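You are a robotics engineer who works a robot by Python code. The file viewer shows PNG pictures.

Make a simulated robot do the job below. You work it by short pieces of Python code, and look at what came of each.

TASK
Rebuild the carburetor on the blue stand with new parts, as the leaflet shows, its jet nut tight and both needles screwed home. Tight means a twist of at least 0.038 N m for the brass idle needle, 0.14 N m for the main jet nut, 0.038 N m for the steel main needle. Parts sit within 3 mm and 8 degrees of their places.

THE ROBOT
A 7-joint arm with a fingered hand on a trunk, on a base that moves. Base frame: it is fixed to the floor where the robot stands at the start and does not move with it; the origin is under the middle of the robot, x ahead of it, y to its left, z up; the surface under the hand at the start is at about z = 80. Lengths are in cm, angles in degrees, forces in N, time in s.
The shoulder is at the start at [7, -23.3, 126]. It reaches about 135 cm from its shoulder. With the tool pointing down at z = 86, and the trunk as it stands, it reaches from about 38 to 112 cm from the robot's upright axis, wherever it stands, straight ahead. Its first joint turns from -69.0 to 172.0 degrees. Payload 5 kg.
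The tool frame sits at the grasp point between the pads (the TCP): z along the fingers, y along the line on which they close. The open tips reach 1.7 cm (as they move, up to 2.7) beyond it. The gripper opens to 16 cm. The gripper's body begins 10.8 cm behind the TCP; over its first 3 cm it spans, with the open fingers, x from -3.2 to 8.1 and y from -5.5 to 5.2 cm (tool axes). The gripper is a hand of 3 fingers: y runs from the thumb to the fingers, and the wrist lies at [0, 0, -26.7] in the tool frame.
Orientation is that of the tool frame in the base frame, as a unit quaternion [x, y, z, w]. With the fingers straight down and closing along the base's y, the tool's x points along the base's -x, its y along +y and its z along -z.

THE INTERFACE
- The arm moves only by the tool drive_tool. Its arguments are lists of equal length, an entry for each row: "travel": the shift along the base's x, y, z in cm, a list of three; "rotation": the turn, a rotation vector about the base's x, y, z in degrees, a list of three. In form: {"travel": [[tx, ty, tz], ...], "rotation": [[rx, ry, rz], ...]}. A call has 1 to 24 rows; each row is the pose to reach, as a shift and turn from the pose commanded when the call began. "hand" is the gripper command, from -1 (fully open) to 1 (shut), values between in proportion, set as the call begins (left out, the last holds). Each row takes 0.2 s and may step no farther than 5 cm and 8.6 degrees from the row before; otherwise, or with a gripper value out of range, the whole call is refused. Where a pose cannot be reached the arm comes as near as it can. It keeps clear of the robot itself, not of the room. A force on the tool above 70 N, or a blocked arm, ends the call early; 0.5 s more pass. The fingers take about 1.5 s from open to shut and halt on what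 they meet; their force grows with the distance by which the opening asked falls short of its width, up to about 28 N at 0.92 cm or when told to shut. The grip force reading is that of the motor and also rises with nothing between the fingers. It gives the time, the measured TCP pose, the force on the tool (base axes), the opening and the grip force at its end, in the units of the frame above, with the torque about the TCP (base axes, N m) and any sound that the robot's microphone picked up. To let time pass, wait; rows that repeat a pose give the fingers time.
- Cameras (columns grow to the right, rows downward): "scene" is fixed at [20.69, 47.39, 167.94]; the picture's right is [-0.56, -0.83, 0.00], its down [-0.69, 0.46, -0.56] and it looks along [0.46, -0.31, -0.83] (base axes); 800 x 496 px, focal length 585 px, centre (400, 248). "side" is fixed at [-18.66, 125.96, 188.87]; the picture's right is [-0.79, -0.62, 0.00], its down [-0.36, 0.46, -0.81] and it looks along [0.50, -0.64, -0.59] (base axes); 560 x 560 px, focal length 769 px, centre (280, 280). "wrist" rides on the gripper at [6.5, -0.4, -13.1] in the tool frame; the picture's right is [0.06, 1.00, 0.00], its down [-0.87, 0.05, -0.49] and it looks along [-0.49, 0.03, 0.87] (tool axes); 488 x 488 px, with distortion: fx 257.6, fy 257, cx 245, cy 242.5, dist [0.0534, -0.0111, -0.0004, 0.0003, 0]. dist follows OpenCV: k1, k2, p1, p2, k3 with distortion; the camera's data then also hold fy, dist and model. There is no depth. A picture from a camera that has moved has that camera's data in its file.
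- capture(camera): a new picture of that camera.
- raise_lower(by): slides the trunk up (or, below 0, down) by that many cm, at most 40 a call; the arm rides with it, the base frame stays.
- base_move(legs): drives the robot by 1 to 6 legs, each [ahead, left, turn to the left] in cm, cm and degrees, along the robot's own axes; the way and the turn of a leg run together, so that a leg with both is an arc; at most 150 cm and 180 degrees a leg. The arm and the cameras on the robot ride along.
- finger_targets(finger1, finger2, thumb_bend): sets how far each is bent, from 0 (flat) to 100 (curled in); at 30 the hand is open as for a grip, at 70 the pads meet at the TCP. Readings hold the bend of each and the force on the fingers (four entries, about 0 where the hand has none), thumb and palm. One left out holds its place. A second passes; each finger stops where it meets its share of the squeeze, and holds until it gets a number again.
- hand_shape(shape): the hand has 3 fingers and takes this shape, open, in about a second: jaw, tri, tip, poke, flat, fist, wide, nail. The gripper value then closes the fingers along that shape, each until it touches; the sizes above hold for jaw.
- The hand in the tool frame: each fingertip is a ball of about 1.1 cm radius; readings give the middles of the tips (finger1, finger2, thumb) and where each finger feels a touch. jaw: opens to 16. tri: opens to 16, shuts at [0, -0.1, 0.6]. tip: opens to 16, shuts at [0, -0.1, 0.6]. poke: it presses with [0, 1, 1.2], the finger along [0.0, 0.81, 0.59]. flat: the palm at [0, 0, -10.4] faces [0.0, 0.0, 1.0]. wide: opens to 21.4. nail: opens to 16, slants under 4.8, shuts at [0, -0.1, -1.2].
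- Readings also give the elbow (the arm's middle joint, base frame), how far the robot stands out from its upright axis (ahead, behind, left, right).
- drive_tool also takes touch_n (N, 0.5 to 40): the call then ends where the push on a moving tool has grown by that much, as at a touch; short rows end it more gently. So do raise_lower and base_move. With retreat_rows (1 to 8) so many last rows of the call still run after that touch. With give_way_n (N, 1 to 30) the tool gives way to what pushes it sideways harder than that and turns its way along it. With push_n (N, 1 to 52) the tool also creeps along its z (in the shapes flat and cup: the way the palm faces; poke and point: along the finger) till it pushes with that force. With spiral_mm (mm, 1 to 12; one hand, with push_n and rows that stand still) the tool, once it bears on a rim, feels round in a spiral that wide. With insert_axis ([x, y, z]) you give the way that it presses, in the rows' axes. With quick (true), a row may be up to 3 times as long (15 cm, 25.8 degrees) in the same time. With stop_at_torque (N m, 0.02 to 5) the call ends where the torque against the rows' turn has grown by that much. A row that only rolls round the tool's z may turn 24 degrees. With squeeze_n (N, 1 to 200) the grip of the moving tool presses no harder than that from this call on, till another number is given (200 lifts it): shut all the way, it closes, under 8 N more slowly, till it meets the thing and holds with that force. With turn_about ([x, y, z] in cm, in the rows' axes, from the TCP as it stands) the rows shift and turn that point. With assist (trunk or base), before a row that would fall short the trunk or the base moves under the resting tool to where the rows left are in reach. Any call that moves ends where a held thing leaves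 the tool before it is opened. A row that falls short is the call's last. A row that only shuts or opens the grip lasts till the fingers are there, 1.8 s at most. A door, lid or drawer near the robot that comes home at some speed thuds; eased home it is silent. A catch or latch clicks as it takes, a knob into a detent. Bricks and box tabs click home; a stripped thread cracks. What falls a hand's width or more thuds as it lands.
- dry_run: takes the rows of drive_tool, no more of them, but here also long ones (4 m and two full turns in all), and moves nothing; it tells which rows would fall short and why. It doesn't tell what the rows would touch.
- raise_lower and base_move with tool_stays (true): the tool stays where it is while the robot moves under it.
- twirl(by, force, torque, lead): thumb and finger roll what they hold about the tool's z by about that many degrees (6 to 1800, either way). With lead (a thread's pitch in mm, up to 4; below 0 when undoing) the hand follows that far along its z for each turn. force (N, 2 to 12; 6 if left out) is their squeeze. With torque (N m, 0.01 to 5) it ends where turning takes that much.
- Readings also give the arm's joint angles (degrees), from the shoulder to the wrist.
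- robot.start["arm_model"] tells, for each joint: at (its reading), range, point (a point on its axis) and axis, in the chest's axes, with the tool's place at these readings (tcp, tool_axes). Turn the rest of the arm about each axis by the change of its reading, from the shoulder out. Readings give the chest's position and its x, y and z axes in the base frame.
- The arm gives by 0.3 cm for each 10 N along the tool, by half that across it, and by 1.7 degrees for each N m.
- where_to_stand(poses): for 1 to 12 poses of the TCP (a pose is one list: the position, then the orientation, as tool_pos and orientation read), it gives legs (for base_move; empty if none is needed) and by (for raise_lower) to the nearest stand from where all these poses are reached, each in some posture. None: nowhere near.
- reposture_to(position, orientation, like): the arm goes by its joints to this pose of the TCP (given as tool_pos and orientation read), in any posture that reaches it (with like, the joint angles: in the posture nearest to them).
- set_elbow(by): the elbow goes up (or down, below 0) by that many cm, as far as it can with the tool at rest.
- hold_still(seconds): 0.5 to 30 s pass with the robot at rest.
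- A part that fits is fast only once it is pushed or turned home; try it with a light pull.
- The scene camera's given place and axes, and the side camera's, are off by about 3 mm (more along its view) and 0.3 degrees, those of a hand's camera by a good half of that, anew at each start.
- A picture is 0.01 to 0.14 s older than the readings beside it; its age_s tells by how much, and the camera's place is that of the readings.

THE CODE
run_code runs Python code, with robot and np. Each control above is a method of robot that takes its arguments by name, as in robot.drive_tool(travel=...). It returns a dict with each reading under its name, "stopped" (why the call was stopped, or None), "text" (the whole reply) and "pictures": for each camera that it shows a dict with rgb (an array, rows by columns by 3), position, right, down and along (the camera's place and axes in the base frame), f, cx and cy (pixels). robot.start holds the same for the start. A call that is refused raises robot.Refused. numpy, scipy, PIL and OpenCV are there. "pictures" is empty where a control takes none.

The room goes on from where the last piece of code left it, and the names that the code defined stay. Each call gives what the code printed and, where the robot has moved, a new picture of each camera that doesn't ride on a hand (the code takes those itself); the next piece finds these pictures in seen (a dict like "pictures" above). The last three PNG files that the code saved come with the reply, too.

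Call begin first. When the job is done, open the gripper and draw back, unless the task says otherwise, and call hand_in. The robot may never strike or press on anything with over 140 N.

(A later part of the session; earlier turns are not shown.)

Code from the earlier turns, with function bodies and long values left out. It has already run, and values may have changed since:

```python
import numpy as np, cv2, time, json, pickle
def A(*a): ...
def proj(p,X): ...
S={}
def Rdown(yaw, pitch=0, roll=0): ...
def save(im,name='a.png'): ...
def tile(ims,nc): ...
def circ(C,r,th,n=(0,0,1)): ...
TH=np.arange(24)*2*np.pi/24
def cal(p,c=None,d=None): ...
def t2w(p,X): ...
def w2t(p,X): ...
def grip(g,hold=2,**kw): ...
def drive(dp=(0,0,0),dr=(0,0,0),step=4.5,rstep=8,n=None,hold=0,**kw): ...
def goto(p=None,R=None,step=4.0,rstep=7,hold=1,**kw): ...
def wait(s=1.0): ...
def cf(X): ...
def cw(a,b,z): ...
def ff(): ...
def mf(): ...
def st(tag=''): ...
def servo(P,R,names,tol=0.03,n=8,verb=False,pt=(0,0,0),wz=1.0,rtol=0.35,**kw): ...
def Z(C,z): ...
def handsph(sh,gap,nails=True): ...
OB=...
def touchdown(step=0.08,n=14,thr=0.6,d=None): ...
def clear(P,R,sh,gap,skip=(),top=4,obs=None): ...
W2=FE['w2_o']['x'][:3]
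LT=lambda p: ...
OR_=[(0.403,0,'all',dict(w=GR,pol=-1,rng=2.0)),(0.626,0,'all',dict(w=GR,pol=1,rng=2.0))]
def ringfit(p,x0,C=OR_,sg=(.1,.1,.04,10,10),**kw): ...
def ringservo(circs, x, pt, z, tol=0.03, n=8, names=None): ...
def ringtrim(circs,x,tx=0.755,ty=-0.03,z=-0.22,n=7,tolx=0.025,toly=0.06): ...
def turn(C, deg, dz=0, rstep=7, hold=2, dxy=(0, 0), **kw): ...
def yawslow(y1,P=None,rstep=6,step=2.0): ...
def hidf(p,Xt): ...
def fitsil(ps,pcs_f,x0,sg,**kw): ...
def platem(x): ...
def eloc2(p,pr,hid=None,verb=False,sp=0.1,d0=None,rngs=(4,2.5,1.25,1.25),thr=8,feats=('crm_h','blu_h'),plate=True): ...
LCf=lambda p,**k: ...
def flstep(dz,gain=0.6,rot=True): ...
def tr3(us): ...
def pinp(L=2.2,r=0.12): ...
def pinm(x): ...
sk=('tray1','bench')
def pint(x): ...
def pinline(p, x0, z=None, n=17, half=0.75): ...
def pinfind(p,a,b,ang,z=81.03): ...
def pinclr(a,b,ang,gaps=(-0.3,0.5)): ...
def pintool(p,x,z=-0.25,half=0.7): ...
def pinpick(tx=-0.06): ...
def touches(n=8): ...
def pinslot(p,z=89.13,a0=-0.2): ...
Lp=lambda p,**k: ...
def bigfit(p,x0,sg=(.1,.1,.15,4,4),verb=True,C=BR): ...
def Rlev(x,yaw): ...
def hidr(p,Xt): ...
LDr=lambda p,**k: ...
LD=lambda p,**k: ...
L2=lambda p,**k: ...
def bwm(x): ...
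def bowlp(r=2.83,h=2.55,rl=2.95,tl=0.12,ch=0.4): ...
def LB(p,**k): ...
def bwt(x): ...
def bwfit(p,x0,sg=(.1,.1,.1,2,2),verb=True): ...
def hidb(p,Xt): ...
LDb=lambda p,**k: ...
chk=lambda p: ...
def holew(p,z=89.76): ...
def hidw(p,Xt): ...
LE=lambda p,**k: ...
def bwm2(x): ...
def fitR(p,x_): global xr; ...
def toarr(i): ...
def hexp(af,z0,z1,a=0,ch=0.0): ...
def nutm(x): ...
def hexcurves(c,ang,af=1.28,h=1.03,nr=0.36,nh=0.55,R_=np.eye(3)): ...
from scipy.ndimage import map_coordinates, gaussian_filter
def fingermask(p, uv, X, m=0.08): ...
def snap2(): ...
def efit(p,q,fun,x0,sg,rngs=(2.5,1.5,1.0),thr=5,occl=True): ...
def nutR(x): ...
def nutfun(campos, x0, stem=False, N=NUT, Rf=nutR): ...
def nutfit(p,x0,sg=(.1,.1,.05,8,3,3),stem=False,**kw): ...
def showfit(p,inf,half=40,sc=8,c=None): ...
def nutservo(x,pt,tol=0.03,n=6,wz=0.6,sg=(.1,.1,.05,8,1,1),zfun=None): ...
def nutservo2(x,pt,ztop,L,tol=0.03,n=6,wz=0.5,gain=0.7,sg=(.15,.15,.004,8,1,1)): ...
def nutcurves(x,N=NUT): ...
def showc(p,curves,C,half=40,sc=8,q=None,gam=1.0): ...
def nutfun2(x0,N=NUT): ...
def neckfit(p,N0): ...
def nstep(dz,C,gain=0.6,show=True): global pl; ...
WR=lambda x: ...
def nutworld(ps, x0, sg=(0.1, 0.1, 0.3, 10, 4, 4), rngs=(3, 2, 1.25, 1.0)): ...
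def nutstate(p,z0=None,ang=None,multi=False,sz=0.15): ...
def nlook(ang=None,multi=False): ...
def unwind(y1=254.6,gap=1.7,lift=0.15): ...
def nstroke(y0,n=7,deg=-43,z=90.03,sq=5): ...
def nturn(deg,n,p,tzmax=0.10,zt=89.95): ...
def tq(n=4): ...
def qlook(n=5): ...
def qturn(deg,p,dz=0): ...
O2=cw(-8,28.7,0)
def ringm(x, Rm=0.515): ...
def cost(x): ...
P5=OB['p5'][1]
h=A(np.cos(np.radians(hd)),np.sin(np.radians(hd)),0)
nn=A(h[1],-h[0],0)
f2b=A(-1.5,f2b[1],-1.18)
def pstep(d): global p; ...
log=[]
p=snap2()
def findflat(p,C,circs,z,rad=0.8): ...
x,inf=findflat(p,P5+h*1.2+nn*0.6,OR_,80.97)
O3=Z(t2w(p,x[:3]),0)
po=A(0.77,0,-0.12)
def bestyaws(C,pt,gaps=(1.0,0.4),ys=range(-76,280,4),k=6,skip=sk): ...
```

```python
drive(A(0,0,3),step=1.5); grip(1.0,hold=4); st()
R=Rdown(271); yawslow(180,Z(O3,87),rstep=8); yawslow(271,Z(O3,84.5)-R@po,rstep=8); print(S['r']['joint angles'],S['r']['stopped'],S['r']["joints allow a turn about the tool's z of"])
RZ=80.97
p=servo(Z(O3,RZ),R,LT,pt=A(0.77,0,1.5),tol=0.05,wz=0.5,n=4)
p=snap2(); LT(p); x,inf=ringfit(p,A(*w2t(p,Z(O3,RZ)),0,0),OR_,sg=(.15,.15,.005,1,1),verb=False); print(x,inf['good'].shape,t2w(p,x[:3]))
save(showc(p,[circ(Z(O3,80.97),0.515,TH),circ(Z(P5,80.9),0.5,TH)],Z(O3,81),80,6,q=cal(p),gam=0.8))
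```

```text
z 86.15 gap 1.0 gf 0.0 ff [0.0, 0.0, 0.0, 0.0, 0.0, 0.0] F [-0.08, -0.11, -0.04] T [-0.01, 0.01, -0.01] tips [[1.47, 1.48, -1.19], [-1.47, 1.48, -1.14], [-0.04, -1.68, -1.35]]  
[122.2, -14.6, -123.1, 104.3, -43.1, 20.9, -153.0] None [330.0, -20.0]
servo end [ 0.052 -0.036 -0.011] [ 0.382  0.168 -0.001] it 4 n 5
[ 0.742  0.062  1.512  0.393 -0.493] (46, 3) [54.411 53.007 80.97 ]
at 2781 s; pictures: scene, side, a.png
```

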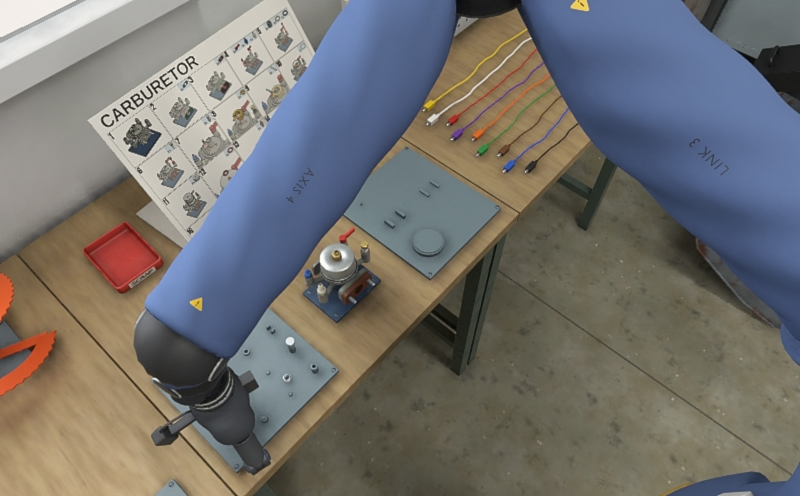

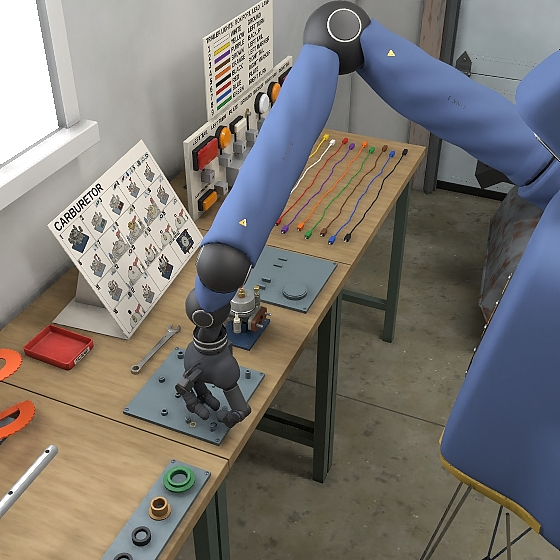

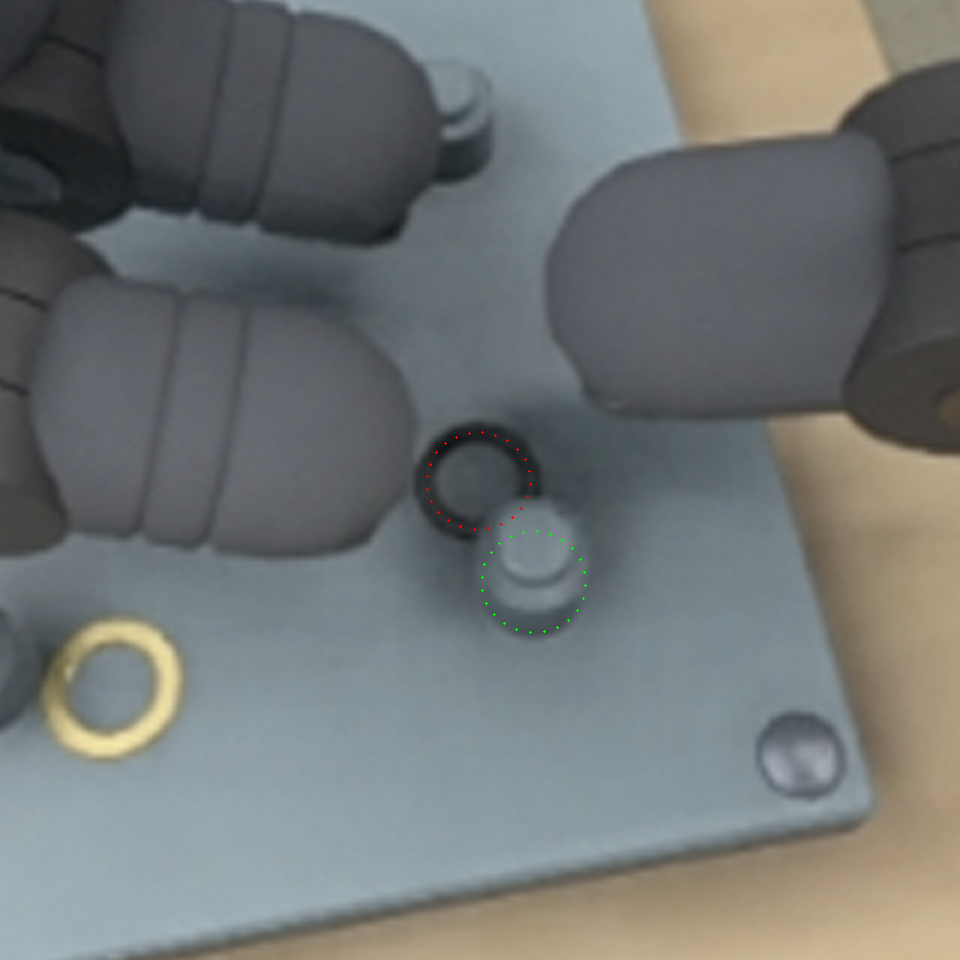

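```python
drive(A(0,0,-0.7),step=0.35,hold=1); x[2]-=0.7
p,x=ringservo(OR_,x,(0.77,0.0),0.6,tol=0.06,n=3); st()
drive(A(0,0,-0.5),step=0.25,hold=1); x[2]-=0.5
p,x=ringservo(OR_,x,(0.77,0.0),0.0,tol=0.045,n=5); st()
print(touchdown(0.06,9,0.25)); st()
x=ringtrim(OR_,x,tx=0.765,ty=-0.03,z=-0.27); st()
p=snap2(); save(showc(p,[circ(A(x[0],x[1],-0.27),0.515,TH)],A(0.77,0,-0.2),50,8,gam=0.8))
```

```text
ring [0.771 0.078 0.807] 44
  ring [0.795 0.011 0.684] 44
 z 81.67 gap 1.0 gf 0.0 ff [0.0, 0.0, 0.1, 0.1, 0.0, 0.0] F [-0.1, -0.2, 0.7] T [-0.01, -0.01, 0.01] tips [[1.47, 1.48, -1.19], [-1.47, 1.48, -1.14], [-0.04, -1.68, -1.35]]  
  ring [0.782 0.061 0.168] 41
  ring [ 0.753 -0.06   0.072] 45
  ring [ 0.74  -0.051  0.059] 45
  ring [0.777 0.019 0.047] 42
 z 81.11 gap 1.0 gf 0.0 ff [0.1, 0.0, 0.0, 0.0, 0.0, 0.2] F [-0.6, -1.0, -0.7] T [-0.01, -0.04, 0.01] tips [[1.47, 1.48, -1.19], [-1.47, 1.48, -1.14], [-0.04, -1.68, -1.35]]  
True
 z 80.75 gap 0.98 gf 0.0 ff [0.0, 0.0, 0.0, 0.1, 0.4, 0.0] F [0.1, 0.3, 0.4] T [-0.03, 0.01, 0.0] tips [[1.47, 1.48, -1.19], [-1.47, 1.48, -1.14], [-0.04, -1.68, -1.35]]  {'touch': [None, None, [-0.02, -1.7, -0.09]]}
  ring [0.802 0.028] [0.0, 0.0, 0.4]
  ring [0.778 0.022] [0.2, 0.4, 0.9]
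  ring [ 0.777 -0.038] [0.8, 0.6, 2.5]
 z 80.71 gap 0.98 gf 0.1 ff [0.8, 0.6, 0.0, 0.0, 2.5, 0.0] F [-0.9, -0.4, 4.2] T [0.0, 0.01, -0.02] tips [[1.47, 1.48, -1.19], [-1.47, 1.48, -1.14], [-0.04, -1.68, -1.35]]  {'touch': [[1.43, 1.52, -0.21], [-1.52, 1.56, -0.15], [0.02, -1.74, -0.24]]}
at 2788 s; pictures: scene, side, a.png
```

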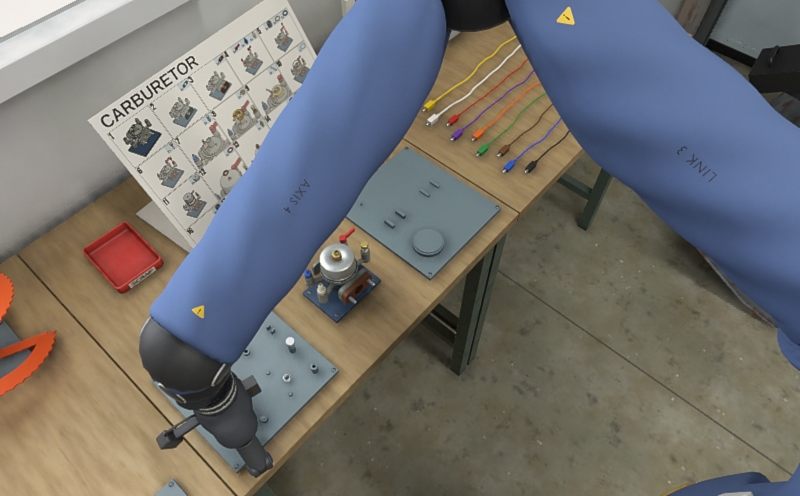

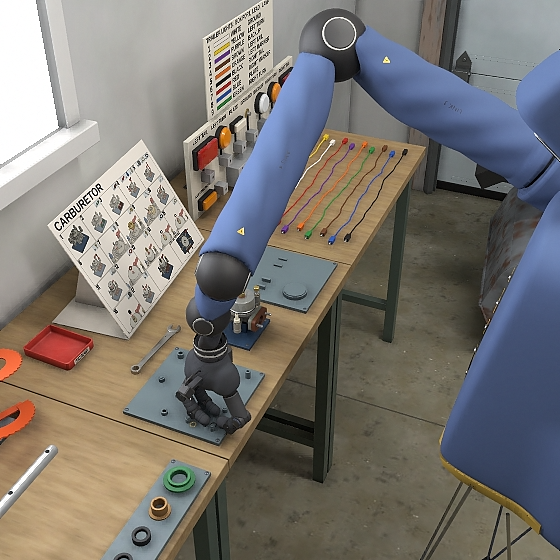

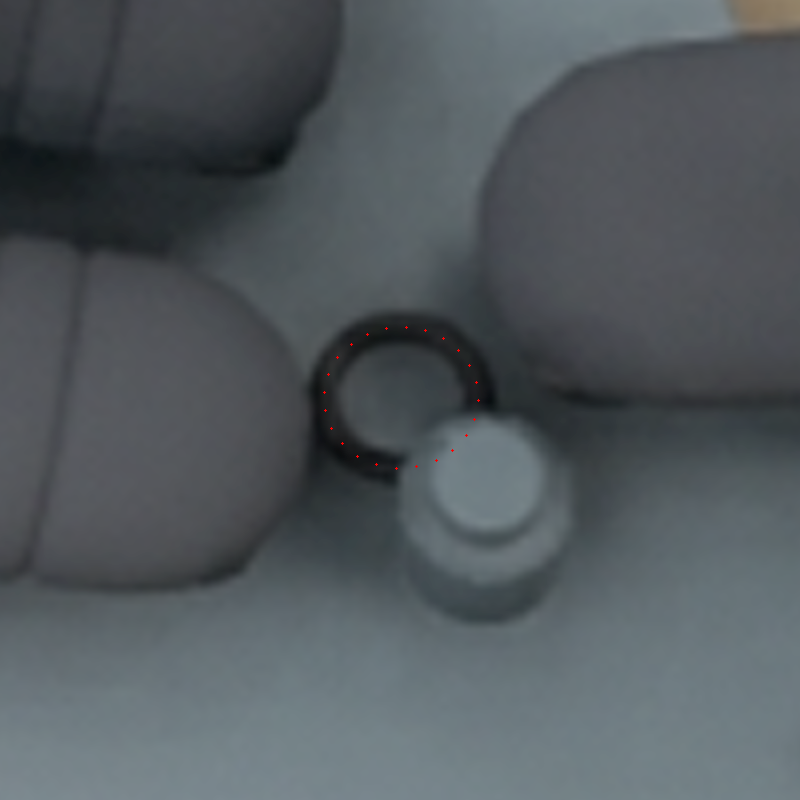

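```python
drive(hold=3,push_n=3); st()
drive(hand=1,hold=4,squeeze_n=4,push_n=3); st()
p1=snap2(); x,inf=ringfit(p1,A(x[0],0,-0.27,0,0),OR_,verb=False); print(x)
drive(A(0,0,0.3)+S['cR']@A(-0.06,0.03,0),step=0.15); drive(A(0,0,0.4)+S['cR']@A(-0.08,0.03,0),step=0.3,hold=1); st()
p2=snap2(); x,inf=ringfit(p2,A(x[0],x[1],-0.25,0,0),OR_,verb=False); print(x,inf['good'].shape)
drive(A(0,0,1.5),step=0.6,hold=1); st()
p3=snap2(); x,inf=ringfit(p3,x,OR_,verb=False); print(x,inf['good'].shape)
save(tile([showc(q,[],A(0.77,0,-0.2),35,8,gam=0.8) for q in (p1,p2,p3)],3))
```

```text
z 80.76 gap 1.01 gf 0.0 ff [0.3, 0.1, 0.0, 0.0, 2.5, 0.0] F [-1.06, -0.48, 3.24] T [-0.01, 0.03, 0.0] tips [[1.49, 1.61, -1.21], [-1.47, 1.48, -1.14], [-0.04, -1.68, -1.35]]  {'touch': [None, None, [-0.02, -1.7, -0.15]]}
 z 80.67 gap 0.02 gf 4.0 ff [2.8, 0.0, 0.0, 0.0, 0.1, 0.0] F [0.92, -0.04, 1.98] T [0.05, -0.03, -0.05] tips [[1.5, 0.69, -1.29], [-1.49, 0.58, -1.25], [-0.07, -0.8, -1.41]]  {'touch': [[1.51, 0.28, -0.68], None, None]}
[ 0.664  0.022 -0.278  4.057  5.717]
 z 81.35 gap 0.02 gf 4.1 ff [0.1, 0.1, 0.0, 0.1, 0.1, 0.0] F [0.1, -0.2, 0.8] T [0.0, 0.0, -0.01] tips [[1.57, 0.66, -1.16], [-1.49, 0.58, -1.25], [0.04, -0.79, -1.4]]  
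[ 0.664  0.022 -0.25   0.     0.   ] (0, 3)
 z 82.91 gap 0.02 gf 4.1 ff [0.0, 0.0, 0.0, 0.0, 0.1, 0.0] F [-0.7, -0.4, -0.4] T [-0.01, -0.01, 0.02] tips [[1.57, 0.66, -1.16], [-1.49, 0.58, -1.25], [0.04, -0.79, -1.4]]  
[ 0.664  0.022 -0.25   0.     0.   ] (0, 3)
at 2793 s; pictures: scene, side, a.png
```

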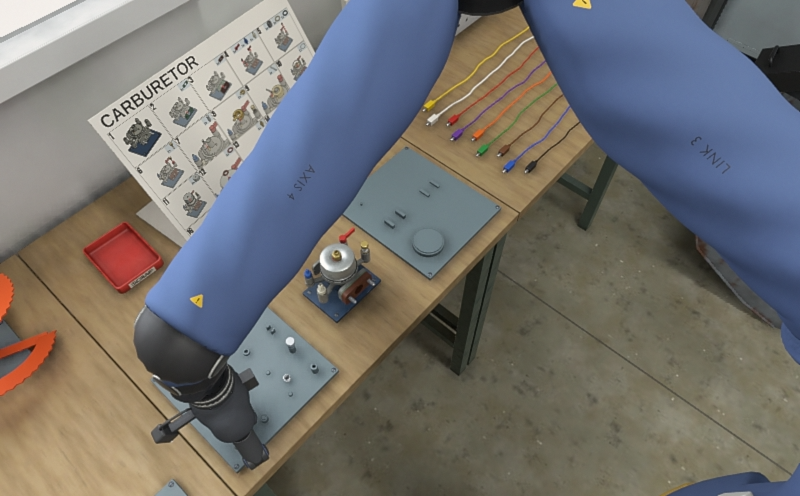

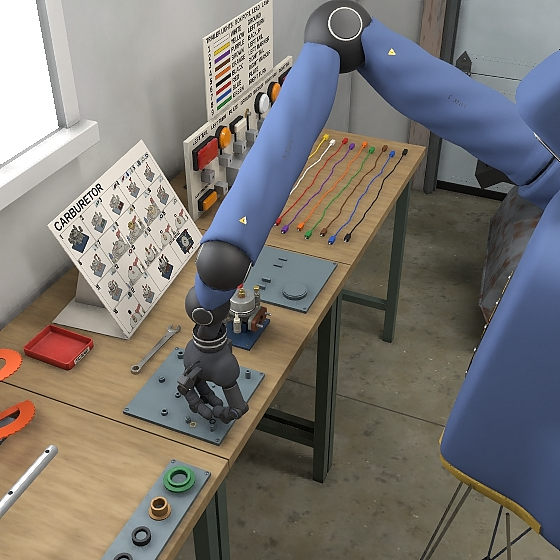

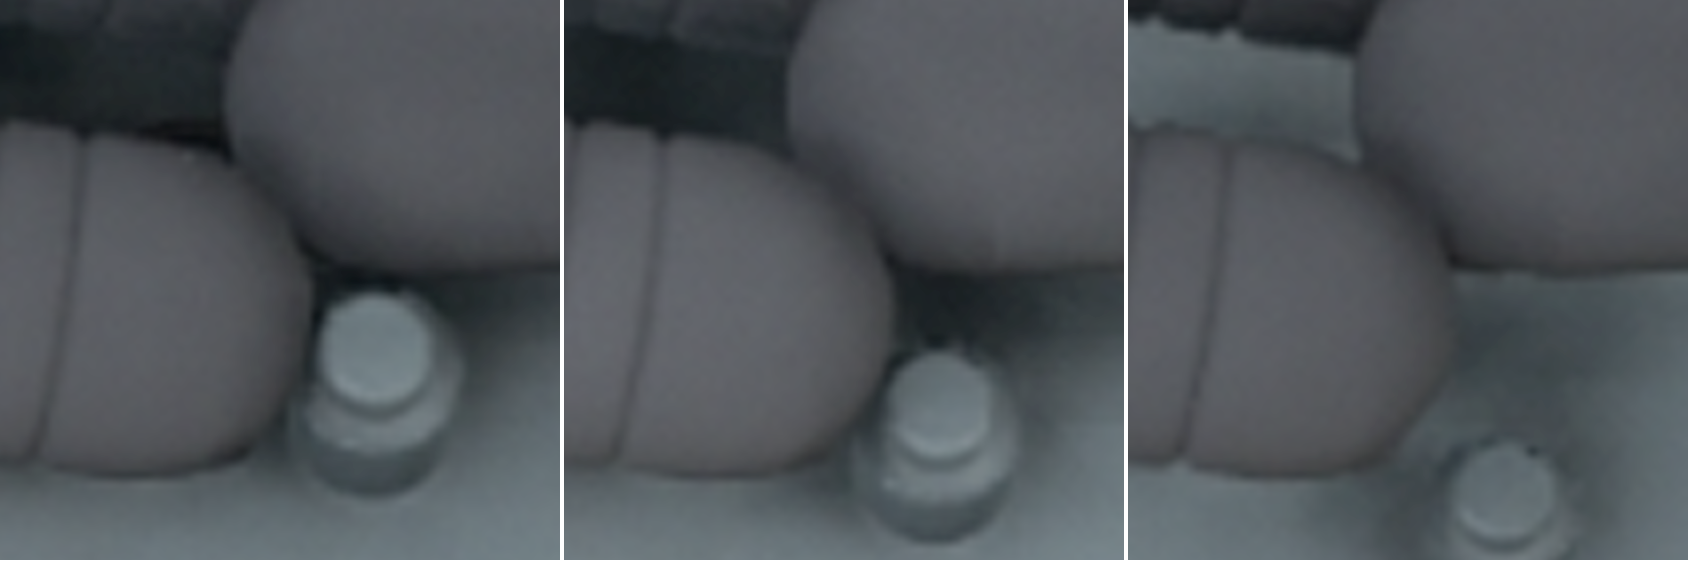

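```python
drive(A(0,0,1.5)+S['cR']@A(-2.8,0,0),step=1.2,hold=1); p=snap2(); LT(p)
save(showc(p,[circ(Z(O3,80.97),0.515,TH),circ(Z(P5,80.9),0.5,TH)],Z(O3,81),110,5,q=cal(p),gam=0.8))
```

```text
at 2794 s; pictures: scene, side, a.png
```

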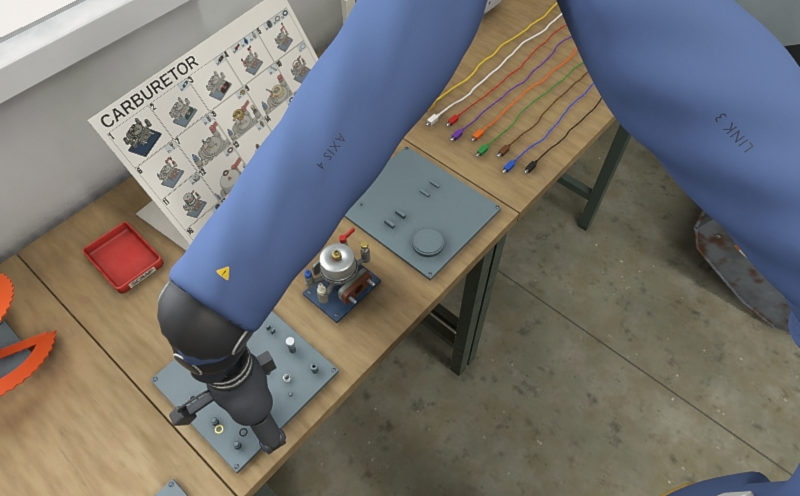

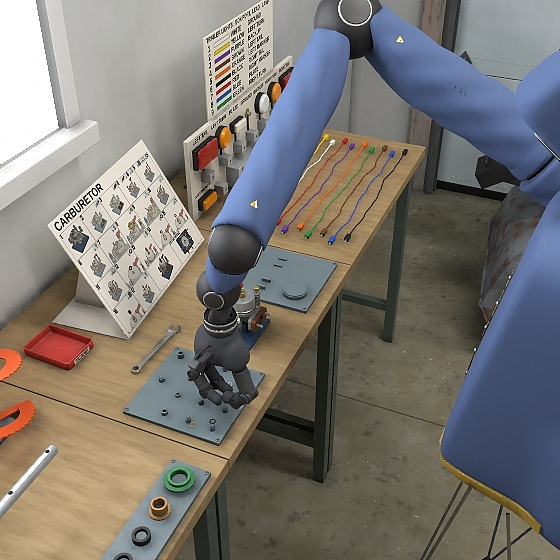

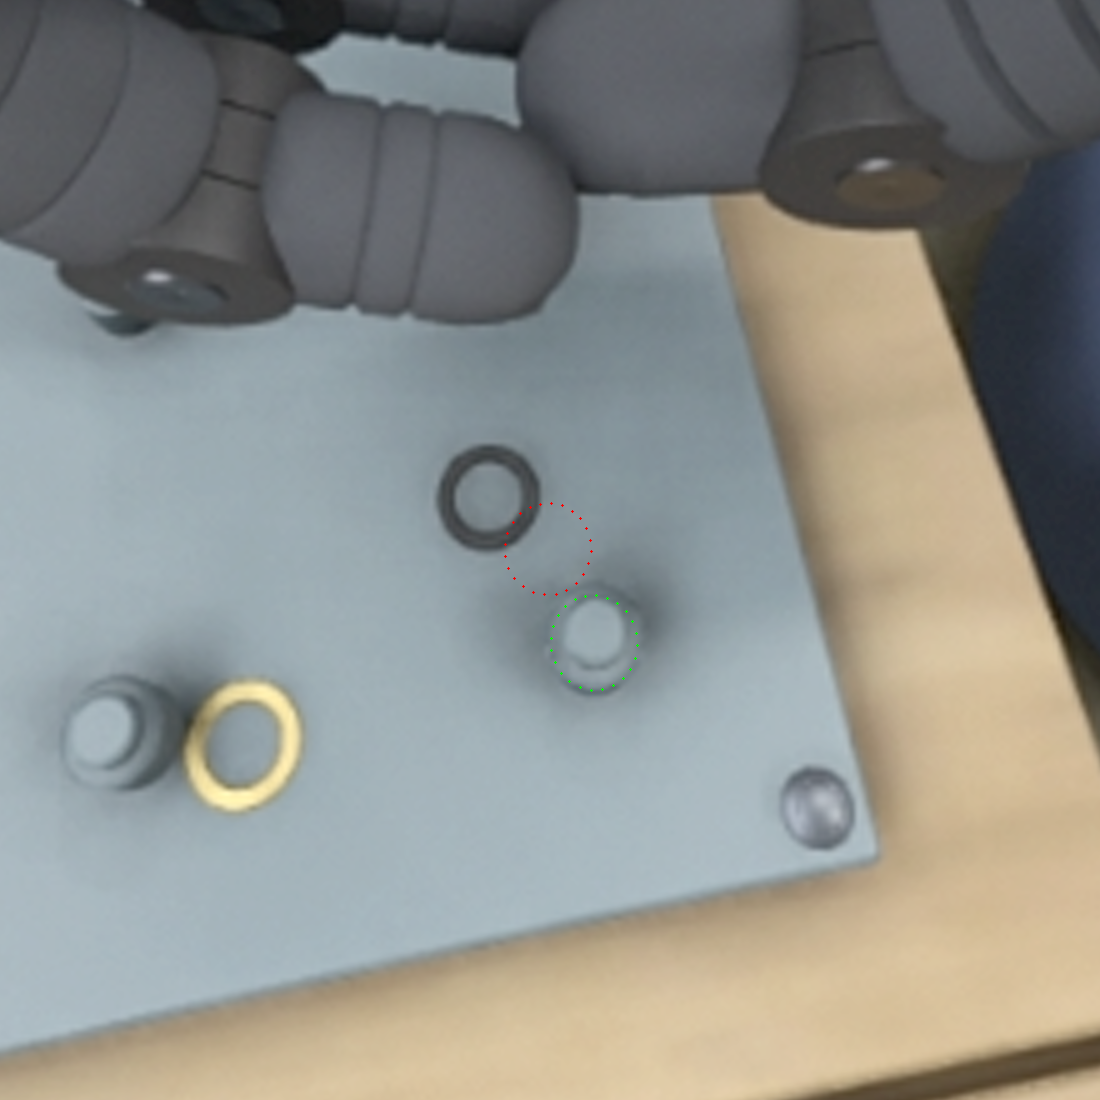

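```python
x,inf=findflat(p,O3+A(0.7,-0.6,0),OR_,80.97); O3=Z(t2w(p,x[:3]),0); print(x,O3,cf(O3))
po=A(0.80,0,-0.12)
print(bestyaws(O3,po,k=14))
```

```text
[ 3.17   0.577  3.379 -0.65  -0.67 ] [55.174 52.466  0.   ] [-6.786 27.592  0.   ]
[(0.05, -48, 'p2t', 0), (0.04, -44, 'p6', 2), (0.01, 264, 'p3', 1), (-0.0, 140, 'p5', 1), (-0.06, 68, 'p5', 1), (-0.09, 144, 'p5', 2), (-0.09, 64, 'p3', 2), (-0.11, -40, 'p6', 2), (-0.13, 260, 'p6', 1), (-0.13, -52, 'p2t', 0), (-0.14, 136, 'p5', 1), (-0.16, 268, 'p3', 1), (-0.17, -72, 'p2t', 0), (-0.17, -76, 'p3', 1)]
at 2794 s; pictures: none, as the robot has not moved
```

```python
OB['p3']=('cyl',OB['p3'][1],0.51,81.8); OB['p3t']=('cyl',OB['p3'][1],0.34,82.08)
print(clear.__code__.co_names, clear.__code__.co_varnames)
import time; t0=time.time(); clear(Z(O3,81),Rdown(10),'nail',1.0,skip=sk,top=1); print(time.time()-t0)
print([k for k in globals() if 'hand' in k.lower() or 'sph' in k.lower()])
print('mirror',bestyaws(O3,A(-0.8,0,-0.12),k=8))
print('washer mirror',bestyaws(Z(W2,0),A(-0.8,0,-0.12),skip=sk+('w2',)))
```

```text
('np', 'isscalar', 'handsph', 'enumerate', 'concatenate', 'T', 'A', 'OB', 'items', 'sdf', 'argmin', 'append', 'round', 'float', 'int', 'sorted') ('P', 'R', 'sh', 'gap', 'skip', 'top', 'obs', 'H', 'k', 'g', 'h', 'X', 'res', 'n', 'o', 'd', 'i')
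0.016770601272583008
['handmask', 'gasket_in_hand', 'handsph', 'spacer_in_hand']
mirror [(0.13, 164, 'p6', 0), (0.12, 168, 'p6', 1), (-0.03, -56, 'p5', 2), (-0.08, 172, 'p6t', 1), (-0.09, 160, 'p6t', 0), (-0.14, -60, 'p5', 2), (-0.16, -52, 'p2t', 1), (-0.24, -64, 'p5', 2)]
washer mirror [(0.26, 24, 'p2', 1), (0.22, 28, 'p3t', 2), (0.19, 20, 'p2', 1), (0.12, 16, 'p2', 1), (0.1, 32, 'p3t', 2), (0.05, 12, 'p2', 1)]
at 2794 s; pictures: none, as the robot has not moved
```

```python
H=handsph('nail',0.9); print(type(H),[np.shape(h) for h in H]); print(np.round(H[0],2)[:14]); print(np.round(H[2],2)[:10])
```

```text
<class 'numpy.ndarray'> [(5,), (5,), (5,), (5,), (5,), (5,), (5,), (5,), (5,), (5,), (5,), (5,), (5,), (5,), (5,), (5,), (5,), (5,), (5,), (5,), (5,), (5,), (5,), (5,), (5,), (5,), (5,), (5,), (5,), (5,), (5,), (5,), (5,), (5,), (5,), (5,), (5,), (5,), (5,), (5,), (5,), (5,), (5,), (5,), (5,), (5,), (5,), (5,), (5,), (5,), (5,), (5,), (5,), (5,), (5,), (5,), (5,), (5,), (5,), (5,), (5,), (5,), (5,), (5,), (5,), (5,), (5,), (5,), (5,), (5,), (5,), (5,), (5,), (5,), (5,), (5,), (5,), (5,)]
[ 1.5   1.5  -1.18  1.03  0.  ]
[ 1.5   2.29 -1.46  1.03  0.  ]
at 2794 s; pictures: none, as the robot has not moved
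```

```python
print(H[H[:,2]>-4.5].round(2))
def fastclear(C,pt,R,Hs,obs):
    X=(Hs[:,:3]-pt)@R.T+Z(C,80.9); d=[]
    for c,r,top in obs:
        dr=np.hypot(X[:,0]-c[0],X[:,1]-c[1])-r; dz=X[:,2]-top
        d.append((np.hypot(np.maximum(dr,0),np.maximum(dz,0))+np.minimum(np.maximum(dr,dz),0)-Hs[:,3]).min())
    return min(d)
def obsl(skip=()): return [(o[1],o[2],o[3]) for k,o in OB.items() if o[0]=='cyl' and k not in skip and o[1][1]>39 and o[1][0]<70]
Hs=np.vstack([handsph('nail',g) for g in (1.0,0.5)]); Hs=Hs[Hs[:,2]>-5]
RS={y:Rdown(y) for y in range(-76,280,4)}
def bestat(C,pt,obs): return max((round(fastclear(C,pt,R,Hs,obs),2),y) for y,R in RS.items())
ob=obsl(('w2',))
As=np.arange(-9,-1.9,0.7)
print('b\\a ',' '.join('%9.1f'%a for a in As))
for b in np.arange(31.4,24.9,-0.7):
    print('%.1f'%b,' '.join('%5.2f/%-3d'%bestat(cw(a,b,0),po,ob) for a in As))
```

```text
[[ 1.5   1.5  -1.18  1.03  0.  ]
 [ 1.5   1.89 -1.32  1.03  0.  ]
 [ 1.5   2.29 -1.46  1.03  0.  ]
 [ 1.5   2.68 -1.59  1.03  0.  ]
 [ 1.5   3.08 -1.73  1.03  0.  ]
 [ 1.5   3.48 -1.87  1.03  0.  ]
 [ 1.5   3.88 -2.01  1.1   0.  ]
 [ 1.5   4.35 -2.71  1.18  0.  ]
 [ 1.5   4.82 -3.41  1.18  0.  ]
 [ 1.5   5.3  -4.1   1.18  0.  ]
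 [ 0.94  0.91 -0.21  0.08  0.  ]
 [ 0.94  1.31 -0.35  0.08  0.  ]
 [ 1.22  0.91 -0.21  0.08  0.  ]
 [ 1.22  1.31 -0.35  0.08  0.  ]
 [ 1.5   0.91 -0.21  0.08  0.  ]
 [ 1.5   1.31 -0.35  0.08  0.  ]
 [ 1.78  0.91 -0.21  0.08  0.  ]
 [ 1.78  1.31 -0.35  0.08  0.  ]
 [ 2.06  0.91 -0.21  0.08  0.  ]
 [ 2.06  1.31 -0.35  0.08  0.  ]
 [-1.5   1.5  -1.18  1.03  1.  ]
 [-1.5   1.89 -1.32  1.03  1.  ]
 [-1.5   2.29 -1.46  1.03  1.  ]
 [-1.5   2.68 -1.59  1.03  1.  ]
 [-1.5   3.08 -1.73  1.03  1.  ]
 [-1.5   3.48 -1.87  1.03  1.  ]
 [-1.5   3.88 -2.01  1.1   1.  ]
 [-1.5   4.35 -2.71  1.18  1.  ]
 [-1.5   4.82 -3.41  1.18  1.  ]
 [-1.5   5.3  -4.1   1.18  1.  ]
 [-2.06  0.91 -0.21  0.08  1.  ]
 [-2.06  1.31 -0.35  0.08  1.  ]
 [-1.78  0.91 -0.21  0.08  1.  ]
 [-1.78  1.31 -0.35  0.08  1.  ]
 [-1.5   0.91 -0.21  0.08  1.  ]
 [-1.5   1.31 -0.35  0.08  1.  ]
 [-1.22  0.91 -0.21  0.08  1.  ]
 [-1.22  1.31 -0.35  0.08  1.  ]
 [-0.94  0.91 -0.21  0.08  1.  ]
 [-0.94  1.31 -0.35  0.08  1.  ]
 [ 0.   -1.65 -1.32  1.19  2.  ]
 [ 0.   -2.06 -1.44  1.19  2.  ]
 [ 0.   -2.47 -1.57  1.19  2.  ]
 [ 0.   -2.88 -1.69  1.19  2.  ]
 [ 0.   -3.3  -1.81  1.19  2.  ]
 [ 0.   -3.71 -1.94  1.19  2.  ]
 [ 0.   -4.12 -2.06  1.26  2.  ]
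 [ 0.   -4.61 -2.78  1.34  2.  ]
 [ 0.   -5.09 -3.5   1.34  2.  ]
 [ 0.   -5.58 -4.21  1.34  2.  ]
 [-0.56 -1.01 -0.24  0.08  2.  ]
 [-0.56 -1.41 -0.36  0.08  2.  ]
 [-0.28 -1.01 -0.24  0.08  2.  ]
 [-0.28 -1.41 -0.36  0.08  2.  ]
 [ 0.   -1.01 -0.24  0.08  2.  ]
 [ 0.   -1.41 -0.36  0.08  2.  ]
 [ 0.28 -1.01 -0.24  0.08  2.  ]
 [ 0.28 -1.41 -0.36  0.08  2.  ]
 [ 0.56 -1.01 -0.24  0.08  2.  ]
 [ 0.56 -1.41 -0.36  0.08  2.  ]]
b\a       -9.0      -8.3      -7.6      -6.9      -6.2      -5.5      -4.8      -4.1      -3.4      -2.7      -2.0
31.4  1.22/108  0.92/96   0.52/92   0.75/40   0.86/20   0.84/0    0.54/-12  0.66/92   0.87/92   0.66/92   0.59/44 
30.7  0.79/120  0.50/100  0.28/60   0.60/44   0.90/24   0.67/4    0.30/-4   0.25/136  0.25/92   0.26/92   0.49/52 
30.0  0.49/140  0.16/116  0.09/244  0.27/20   0.61/12   0.54/16   0.11/132  0.18/128  0.20/124  0.04/92   0.16/32 
29.3  0.37/172  0.06/172 -0.02/144  0.17/160  0.01/12   0.19/24   0.31/204  0.15/192  0.18/172 -0.02/24   0.05/160
28.6  0.18/180  0.15/44   0.14/268  0.23/-56  0.19/-52  0.07/-44 -0.01/180  0.17/220  0.23/216  0.14/68   0.13/-64
27.9  0.21/224  0.21/216  0.13/276  0.17/-48  0.09/-44  0.17/176  0.12/168 -0.00/224  0.24/220 -0.05/276  0.29/276
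27.2  0.21/88   0.13/220  0.27/-68 -0.02/136  0.10/256  0.16/172  0.22/80   0.25/84   0.12/92   0.16/-68  0.20/-68
26.5  0.66/96   0.51/108  0.16/116  0.08/272  0.22/264  0.19/260  0.18/-12  0.12/80  -0.04/112  0.34/116  0.07/40 
25.8  0.92/112  0.54/104  0.00/100  0.23/40   0.00/172  0.18/-12  0.19/-8  -0.01/260  0.20/132  0.20/104  0.23/36 
25.1  0.57/132  0.28/108  0.18/248  0.28/36   0.20/44  -0.06/0    0.09/136  0.21/132  0.25/128  0.18/268  0.10/32
at 2794 s; pictures: none, as the robot has not moved
```

```python
Hs=np.vstack([handsph('nail',g) for g in (0.9,0.55)]); Hs=Hs[Hs[:,2]>-5]
for pt in (A(0.79,0,-0.12),A(-0.79,0,-0.12)):
    o=sorted([(round(fastclear(O3,pt,Rdown(y,pi,ro),Hs,ob),2),y,pi,ro) for y in range(-76,280,1) for pi in (0,) for ro in (0,)],reverse=True)[:6]; print(o)
for y in (-46,-45,263,139,66):
    print(y,clear(Z(O3,80.9)-Rdown(y)@A(0.79,0,-0.12),Rdown(y),'nail',0.9,skip=sk,top=4))
```

```text
[(np.float64(0.13), -46, 0, 0), (np.float64(0.13), -47, 0, 0), (np.float64(0.12), 265, 0, 0), (np.float64(0.09), 266, 0, 0), (np.float64(0.09), -45, 0, 0), (np.float64(0.08), 264, 0, 0)]
[(np.float64(0.23), 166, 0, 0), (np.float64(0.18), 167, 0, 0), (np.float64(0.18), 165, 0, 0), (np.float64(0.14), 168, 0, 0), (np.float64(0.13), 164, 0, 0), (np.float64(0.09), 169, 0, 0)]
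-46 [(0.13, 'p6', 2), (0.18, 'p2t', 0), (0.21, 'p6t', 2), (0.24, 'p2', 0)]
-45 [(0.09, 'p6', 2), (0.17, 'p6t', 2), (0.24, 'p2t', 0), (0.28, 'p2', 0)]
263 [(0.15, 'p6', 1), (0.25, 'p3t', 1), (0.29, 'p3', 1), (0.31, 'p6t', 1)]
139 [(0.16, 'p6', 0), (0.2, 'p5', 1), (0.23, 'p6t', 0), (0.33, 'p2t', 2)]
66 [(-0.01, 'p5', 1), (0.12, 'p5t', 1), (0.17, 'p3t', 2), (0.21, 'p3', 2)]
at 2794 s; pictures: none, as the robot has not moved
```

```python
grip(0.9,hold=4); R=Rdown(264.5); po=A(0.79,0,-0.12)
goto(Z(O3,83.6)-R@po,R,step=1.2,rstep=3)
p=servo(Z(O3,RZ),R,LT,pt=A(0.79,0,1.5),tol=0.06,wz=0.5,n=3)
p=snap2(); LT(p); x,inf=ringfit(p,A(*w2t(p,Z(O3,RZ)),0,0),OR_,sg=(.15,.15,.005,1,1),verb=False); print(x,inf['good'].shape,t2w(p,x[:3]))
drive(A(0,0,-0.6),step=0.3,hold=1); x[2]-=0.6
p,x=ringservo(OR_,x,(0.79,0.0),0.8,tol=0.06,n=3); st()
drive(A(0,0,-0.4),step=0.2,hold=1); x[2]-=0.4; st()
p,x=ringservo(OR_,x,(0.79,0.0),0.3,tol=0.06,n=3); st()
if max(ff())<0.3:
    p,x=ringservo(OR_,x,(0.79,0.0),0.0,tol=0.045,n=5); st()
    print(touchdown(0.06,9,0.25)); st()
    x=ringtrim(OR_,x,tx=0.80,ty=-0.02,z=-0.27,tolx=0.02); st()
p=snap2(); save(showc(p,[circ(A(x[0],x[1],-0.27),0.515,TH)],A(0.77,0,-0.2),60,7,gam=0.8))
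```

```text
servo end [-0.042 -0.016 -0.063] [-0.175  0.156 -0.082] it 1 n 5
[ 0.77  -0.04   1.559  0.264 -0.554] (60, 3) [55.176 52.467 80.97 ]
  ring [ 0.804 -0.055  0.964] 57
  ring [ 0.848 -0.025  0.856] 55
  ring [ 0.809 -0.026  0.853] 56
 z 81.78 gap 0.71 gf 0.1 ff [0.1, 0.0, 0.0, 0.2, 0.0, 0.0] F [0.0, -0.4, 0.7] T [0.02, -0.02, 0.01] tips [[1.49, 1.45, -0.99], [-1.48, 1.42, -1.15], [0.04, -1.66, -1.3]]  
 z 81.46 gap 0.71 gf 0.0 ff [0.0, 0.0, 0.0, 0.0, 0.0, 0.1] F [-0.4, 0.1, -0.3] T [-0.03, 0.02, -0.01] tips [[1.49, 1.45, -0.99], [-1.48, 1.42, -1.15], [0.04, -1.66, -1.3]]  
  ring [0.791 0.003 0.448] 54
 z 81.46 gap 0.71 gf 0.0 ff [0.0, 0.0, 0.0, 0.0, 0.0, 0.1] F [-0.4, 0.1, -0.3] T [-0.03, 0.02, -0.01] tips [[1.49, 1.45, -0.99], [-1.48, 1.42, -1.15], [0.04, -1.66, -1.3]]  
  ring [0.792 0.003 0.448] 54
  ring [0.753 0.001 0.132] 55
  ring [0.859 0.041 0.026] 53
  ring [0.854 0.038 0.034] 53
  ring [ 0.751 -0.052 -0.009] 55
 z 81.03 gap 0.71 gf 0.1 ff [0.0, 0.1, 0.1, 0.1, 0.0, 0.0] F [0.0, 0.7, 0.6] T [0.01, 0.01, 0.03] tips [[1.49, 1.45, -0.99], [-1.48, 1.42, -1.15], [0.04, -1.66, -1.3]]  
True
 z 80.88 gap 0.77 gf 0.1 ff [0.1, 1.3, 0.1, 0.0, 0.1, 0.1] F [0.0, 0.2, 0.8] T [0.02, -0.07, -0.02] tips [[1.49, 1.45, -0.99], [-1.47, 1.49, -1.25], [0.04, -1.66, -1.3]]  {'touch': [None, [-1.08, 4.64, -1.11], None]}
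  ring [ 0.805 -0.046] [0.1, 1.3, 0.1]
  ring [0.83  0.024] [0.1, 1.1, 0.1]
  ring [0.815 0.034] [0.1, 1.9, 0.6]
  ring [ 0.783 -0.023] [0.5, 2.8, 0.5]
 z 80.68 gap 0.89 gf 0.2 ff [0.5, 2.8, 0.0, 0.0, 0.5, 0.1] F [-1.9, -1.0, 3.3] T [0.01, -0.1, -0.07] tips [[1.55, 1.43, -1.25], [-1.48, 1.4, -1.25], [0.01, -1.61, -1.32]]  {'touch': [[1.57, 1.5, -0.13], [-1.03, 4.71, -1.06], [-0.04, -1.59, -0.11]]}
at 2807 s; pictures: scene, side, a.png
```

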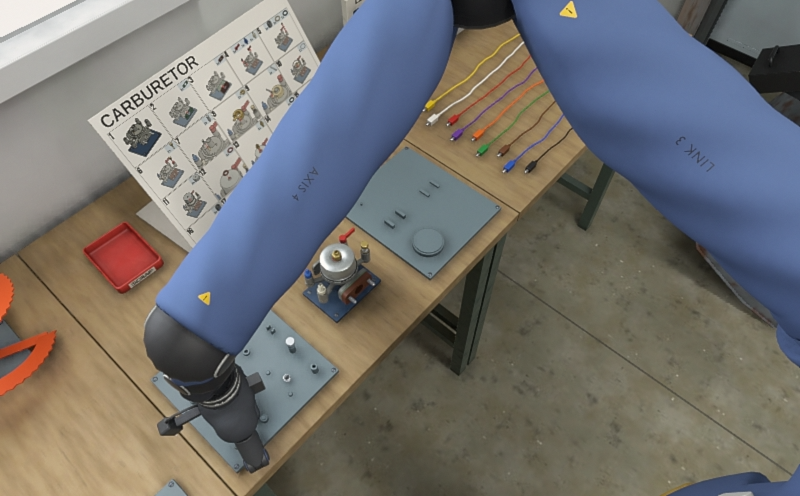

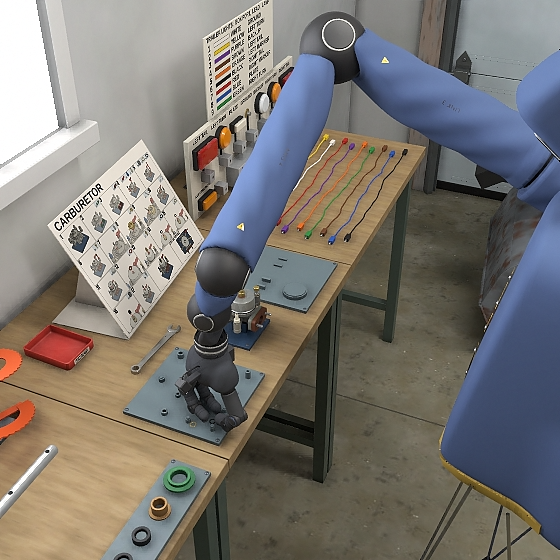

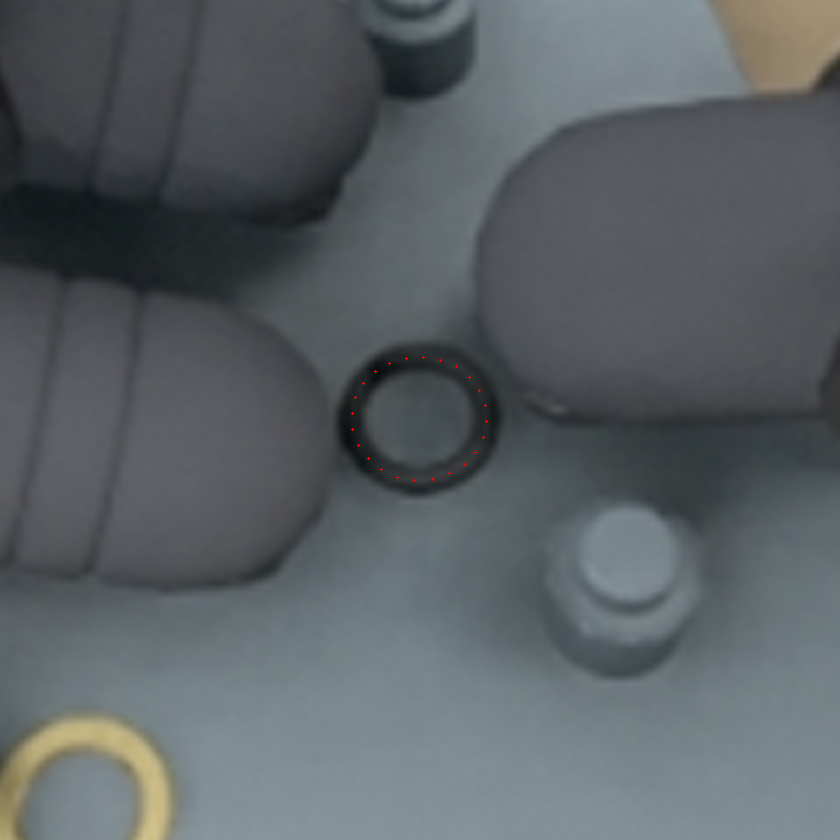

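```python
drive(A(0,0,0.2),hold=1); turn(S['cp']+S['cR']@A(0.79,0,-0.12),-2.5,rstep=2,hold=1); st()
x=ringtrim(OR_,x,tx=0.80,ty=-0.02,z=-0.22,n=1)
print(touchdown(0.05,8,0.25)); st()
x=ringtrim(OR_,x,tx=0.80,ty=-0.02,z=-0.27,tolx=0.02); st()
def ofit(x,circs=OR_,z=None):
    p=snap2(); x0=x.copy(); 
    if z is not None: x0[2]=z
    x,inf=ringfit(p,x0,circs,sg=(.1,.1,.01 if z is not None else .03,8,8),verb=False); print('  ring',x.round(3),len(inf['good']),[ff()[k] for k in(0,1,4)],S['r']['finger_gap'],[t for t in S['r'].get('touch',[]) if t]); return p,x
p,x=ofit(x,z=-0.27); log=[p]
```

```text
z 80.88 gap 0.94 gf 0.1 ff [0.1, 0.0, 0.0, 0.0, 0.0, 0.0] F [-0.8, -0.6, -0.4] T [0.02, 0.0, -0.01] tips [[1.53, 1.51, -1.21], [-1.53, 1.6, -1.08], [0.01, -1.72, -1.25]]  
  ring [ 0.728 -0.086] [0.1, 0.0, 0.0]
True
 z 80.8 gap 1.01 gf 0.0 ff [0.2, 0.3, 0.0, 0.0, 0.8, 0.0] F [-0.4, 0.4, 2.2] T [0.01, -0.02, -0.01] tips [[1.53, 1.51, -1.21], [-1.48, 1.51, -1.14], [0.01, -1.72, -1.25]]  {'touch': [None, [-1.56, 1.51, -0.06], [0.04, -1.68, -0.25]]}
  ring [ 0.817 -0.055] [0.2, 0.3, 0.8]
  ring [ 0.809 -0.053] [0.7, 0.2, 1.3]
 z 80.79 gap 0.95 gf 0.1 ff [0.7, 0.2, 0.1, 0.0, 1.3, 0.0] F [0.0, -0.1, 2.9] T [0.0, -0.01, -0.02] tips [[1.53, 1.51, -1.21], [-1.48, 1.51, -1.14], [0.01, -1.72, -1.25]]  {'touch': [[1.5, 1.54, -0.1], None, [0.05, -1.72, -0.21]]}
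  ring [ 0.808 -0.053 -0.27   1.33  -2.259] 55 [0.7, 0.2, 1.3] 0.95 [[1.5, 1.54, -0.1], [0.05, -1.72, -0.21]]
at 2812 s; pictures: scene, side
```

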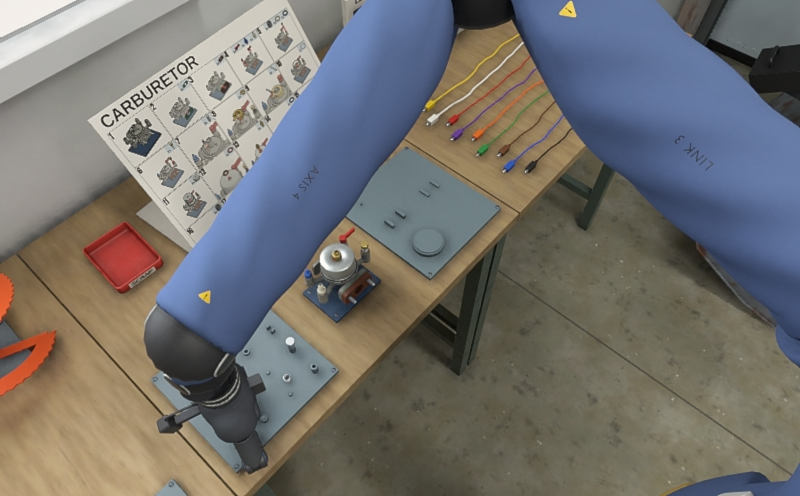

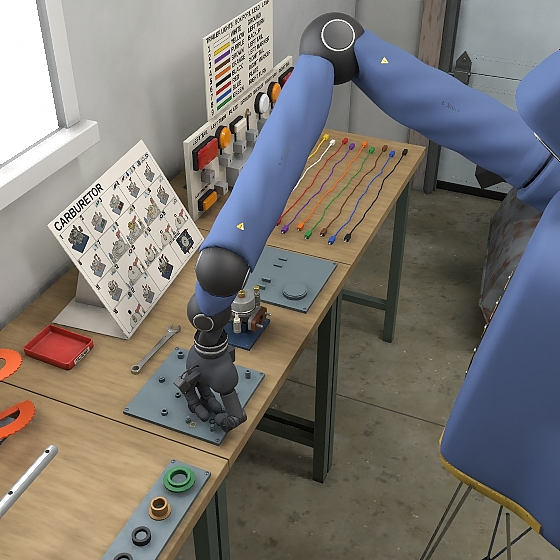

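```python
grip(0.5,hold=2,squeeze_n=5); st(); p,x=ofit(x); log.append(p)
wait(0.5); p,x=ofit(x); log.append(p)
save(tile([showc(q,[],A(0.77,0,-0.2),28,10,gam=0.7) for q in log],3))
```

```text
z 80.74 gap 0.68 gf 3.4 ff [1.4, 0.6, 0.0, 0.0, 0.9, 0.0] F [0.21, -0.12, 1.5] T [0.01, -0.05, 0.02] tips [[1.52, 1.39, -1.28], [-1.49, 1.32, -1.19], [-0.02, -1.41, -1.45]]  {'touch': [[1.07, 0.74, -0.18], [-2.16, 0.73, -0.94], [0.75, -0.55, -0.33]]}
  ring [ 0.782  0.025 -0.274  2.148 -2.779] 44 [1.4, 0.6, 0.9] 0.68 [[1.07, 0.74, -0.18], [-2.16, 0.73, -0.94], [0.75, -0.55, -0.33]]
  ring [ 0.786  0.045 -0.272  2.844 -3.185] 43 [0.8, 1.2, 0.6] 0.61 [[1.25, 0.89, -0.24], [-1.93, 0.92, -0.82], [0.71, -0.62, -0.3]]
at 2813 s; pictures: scene, side, a.png
```

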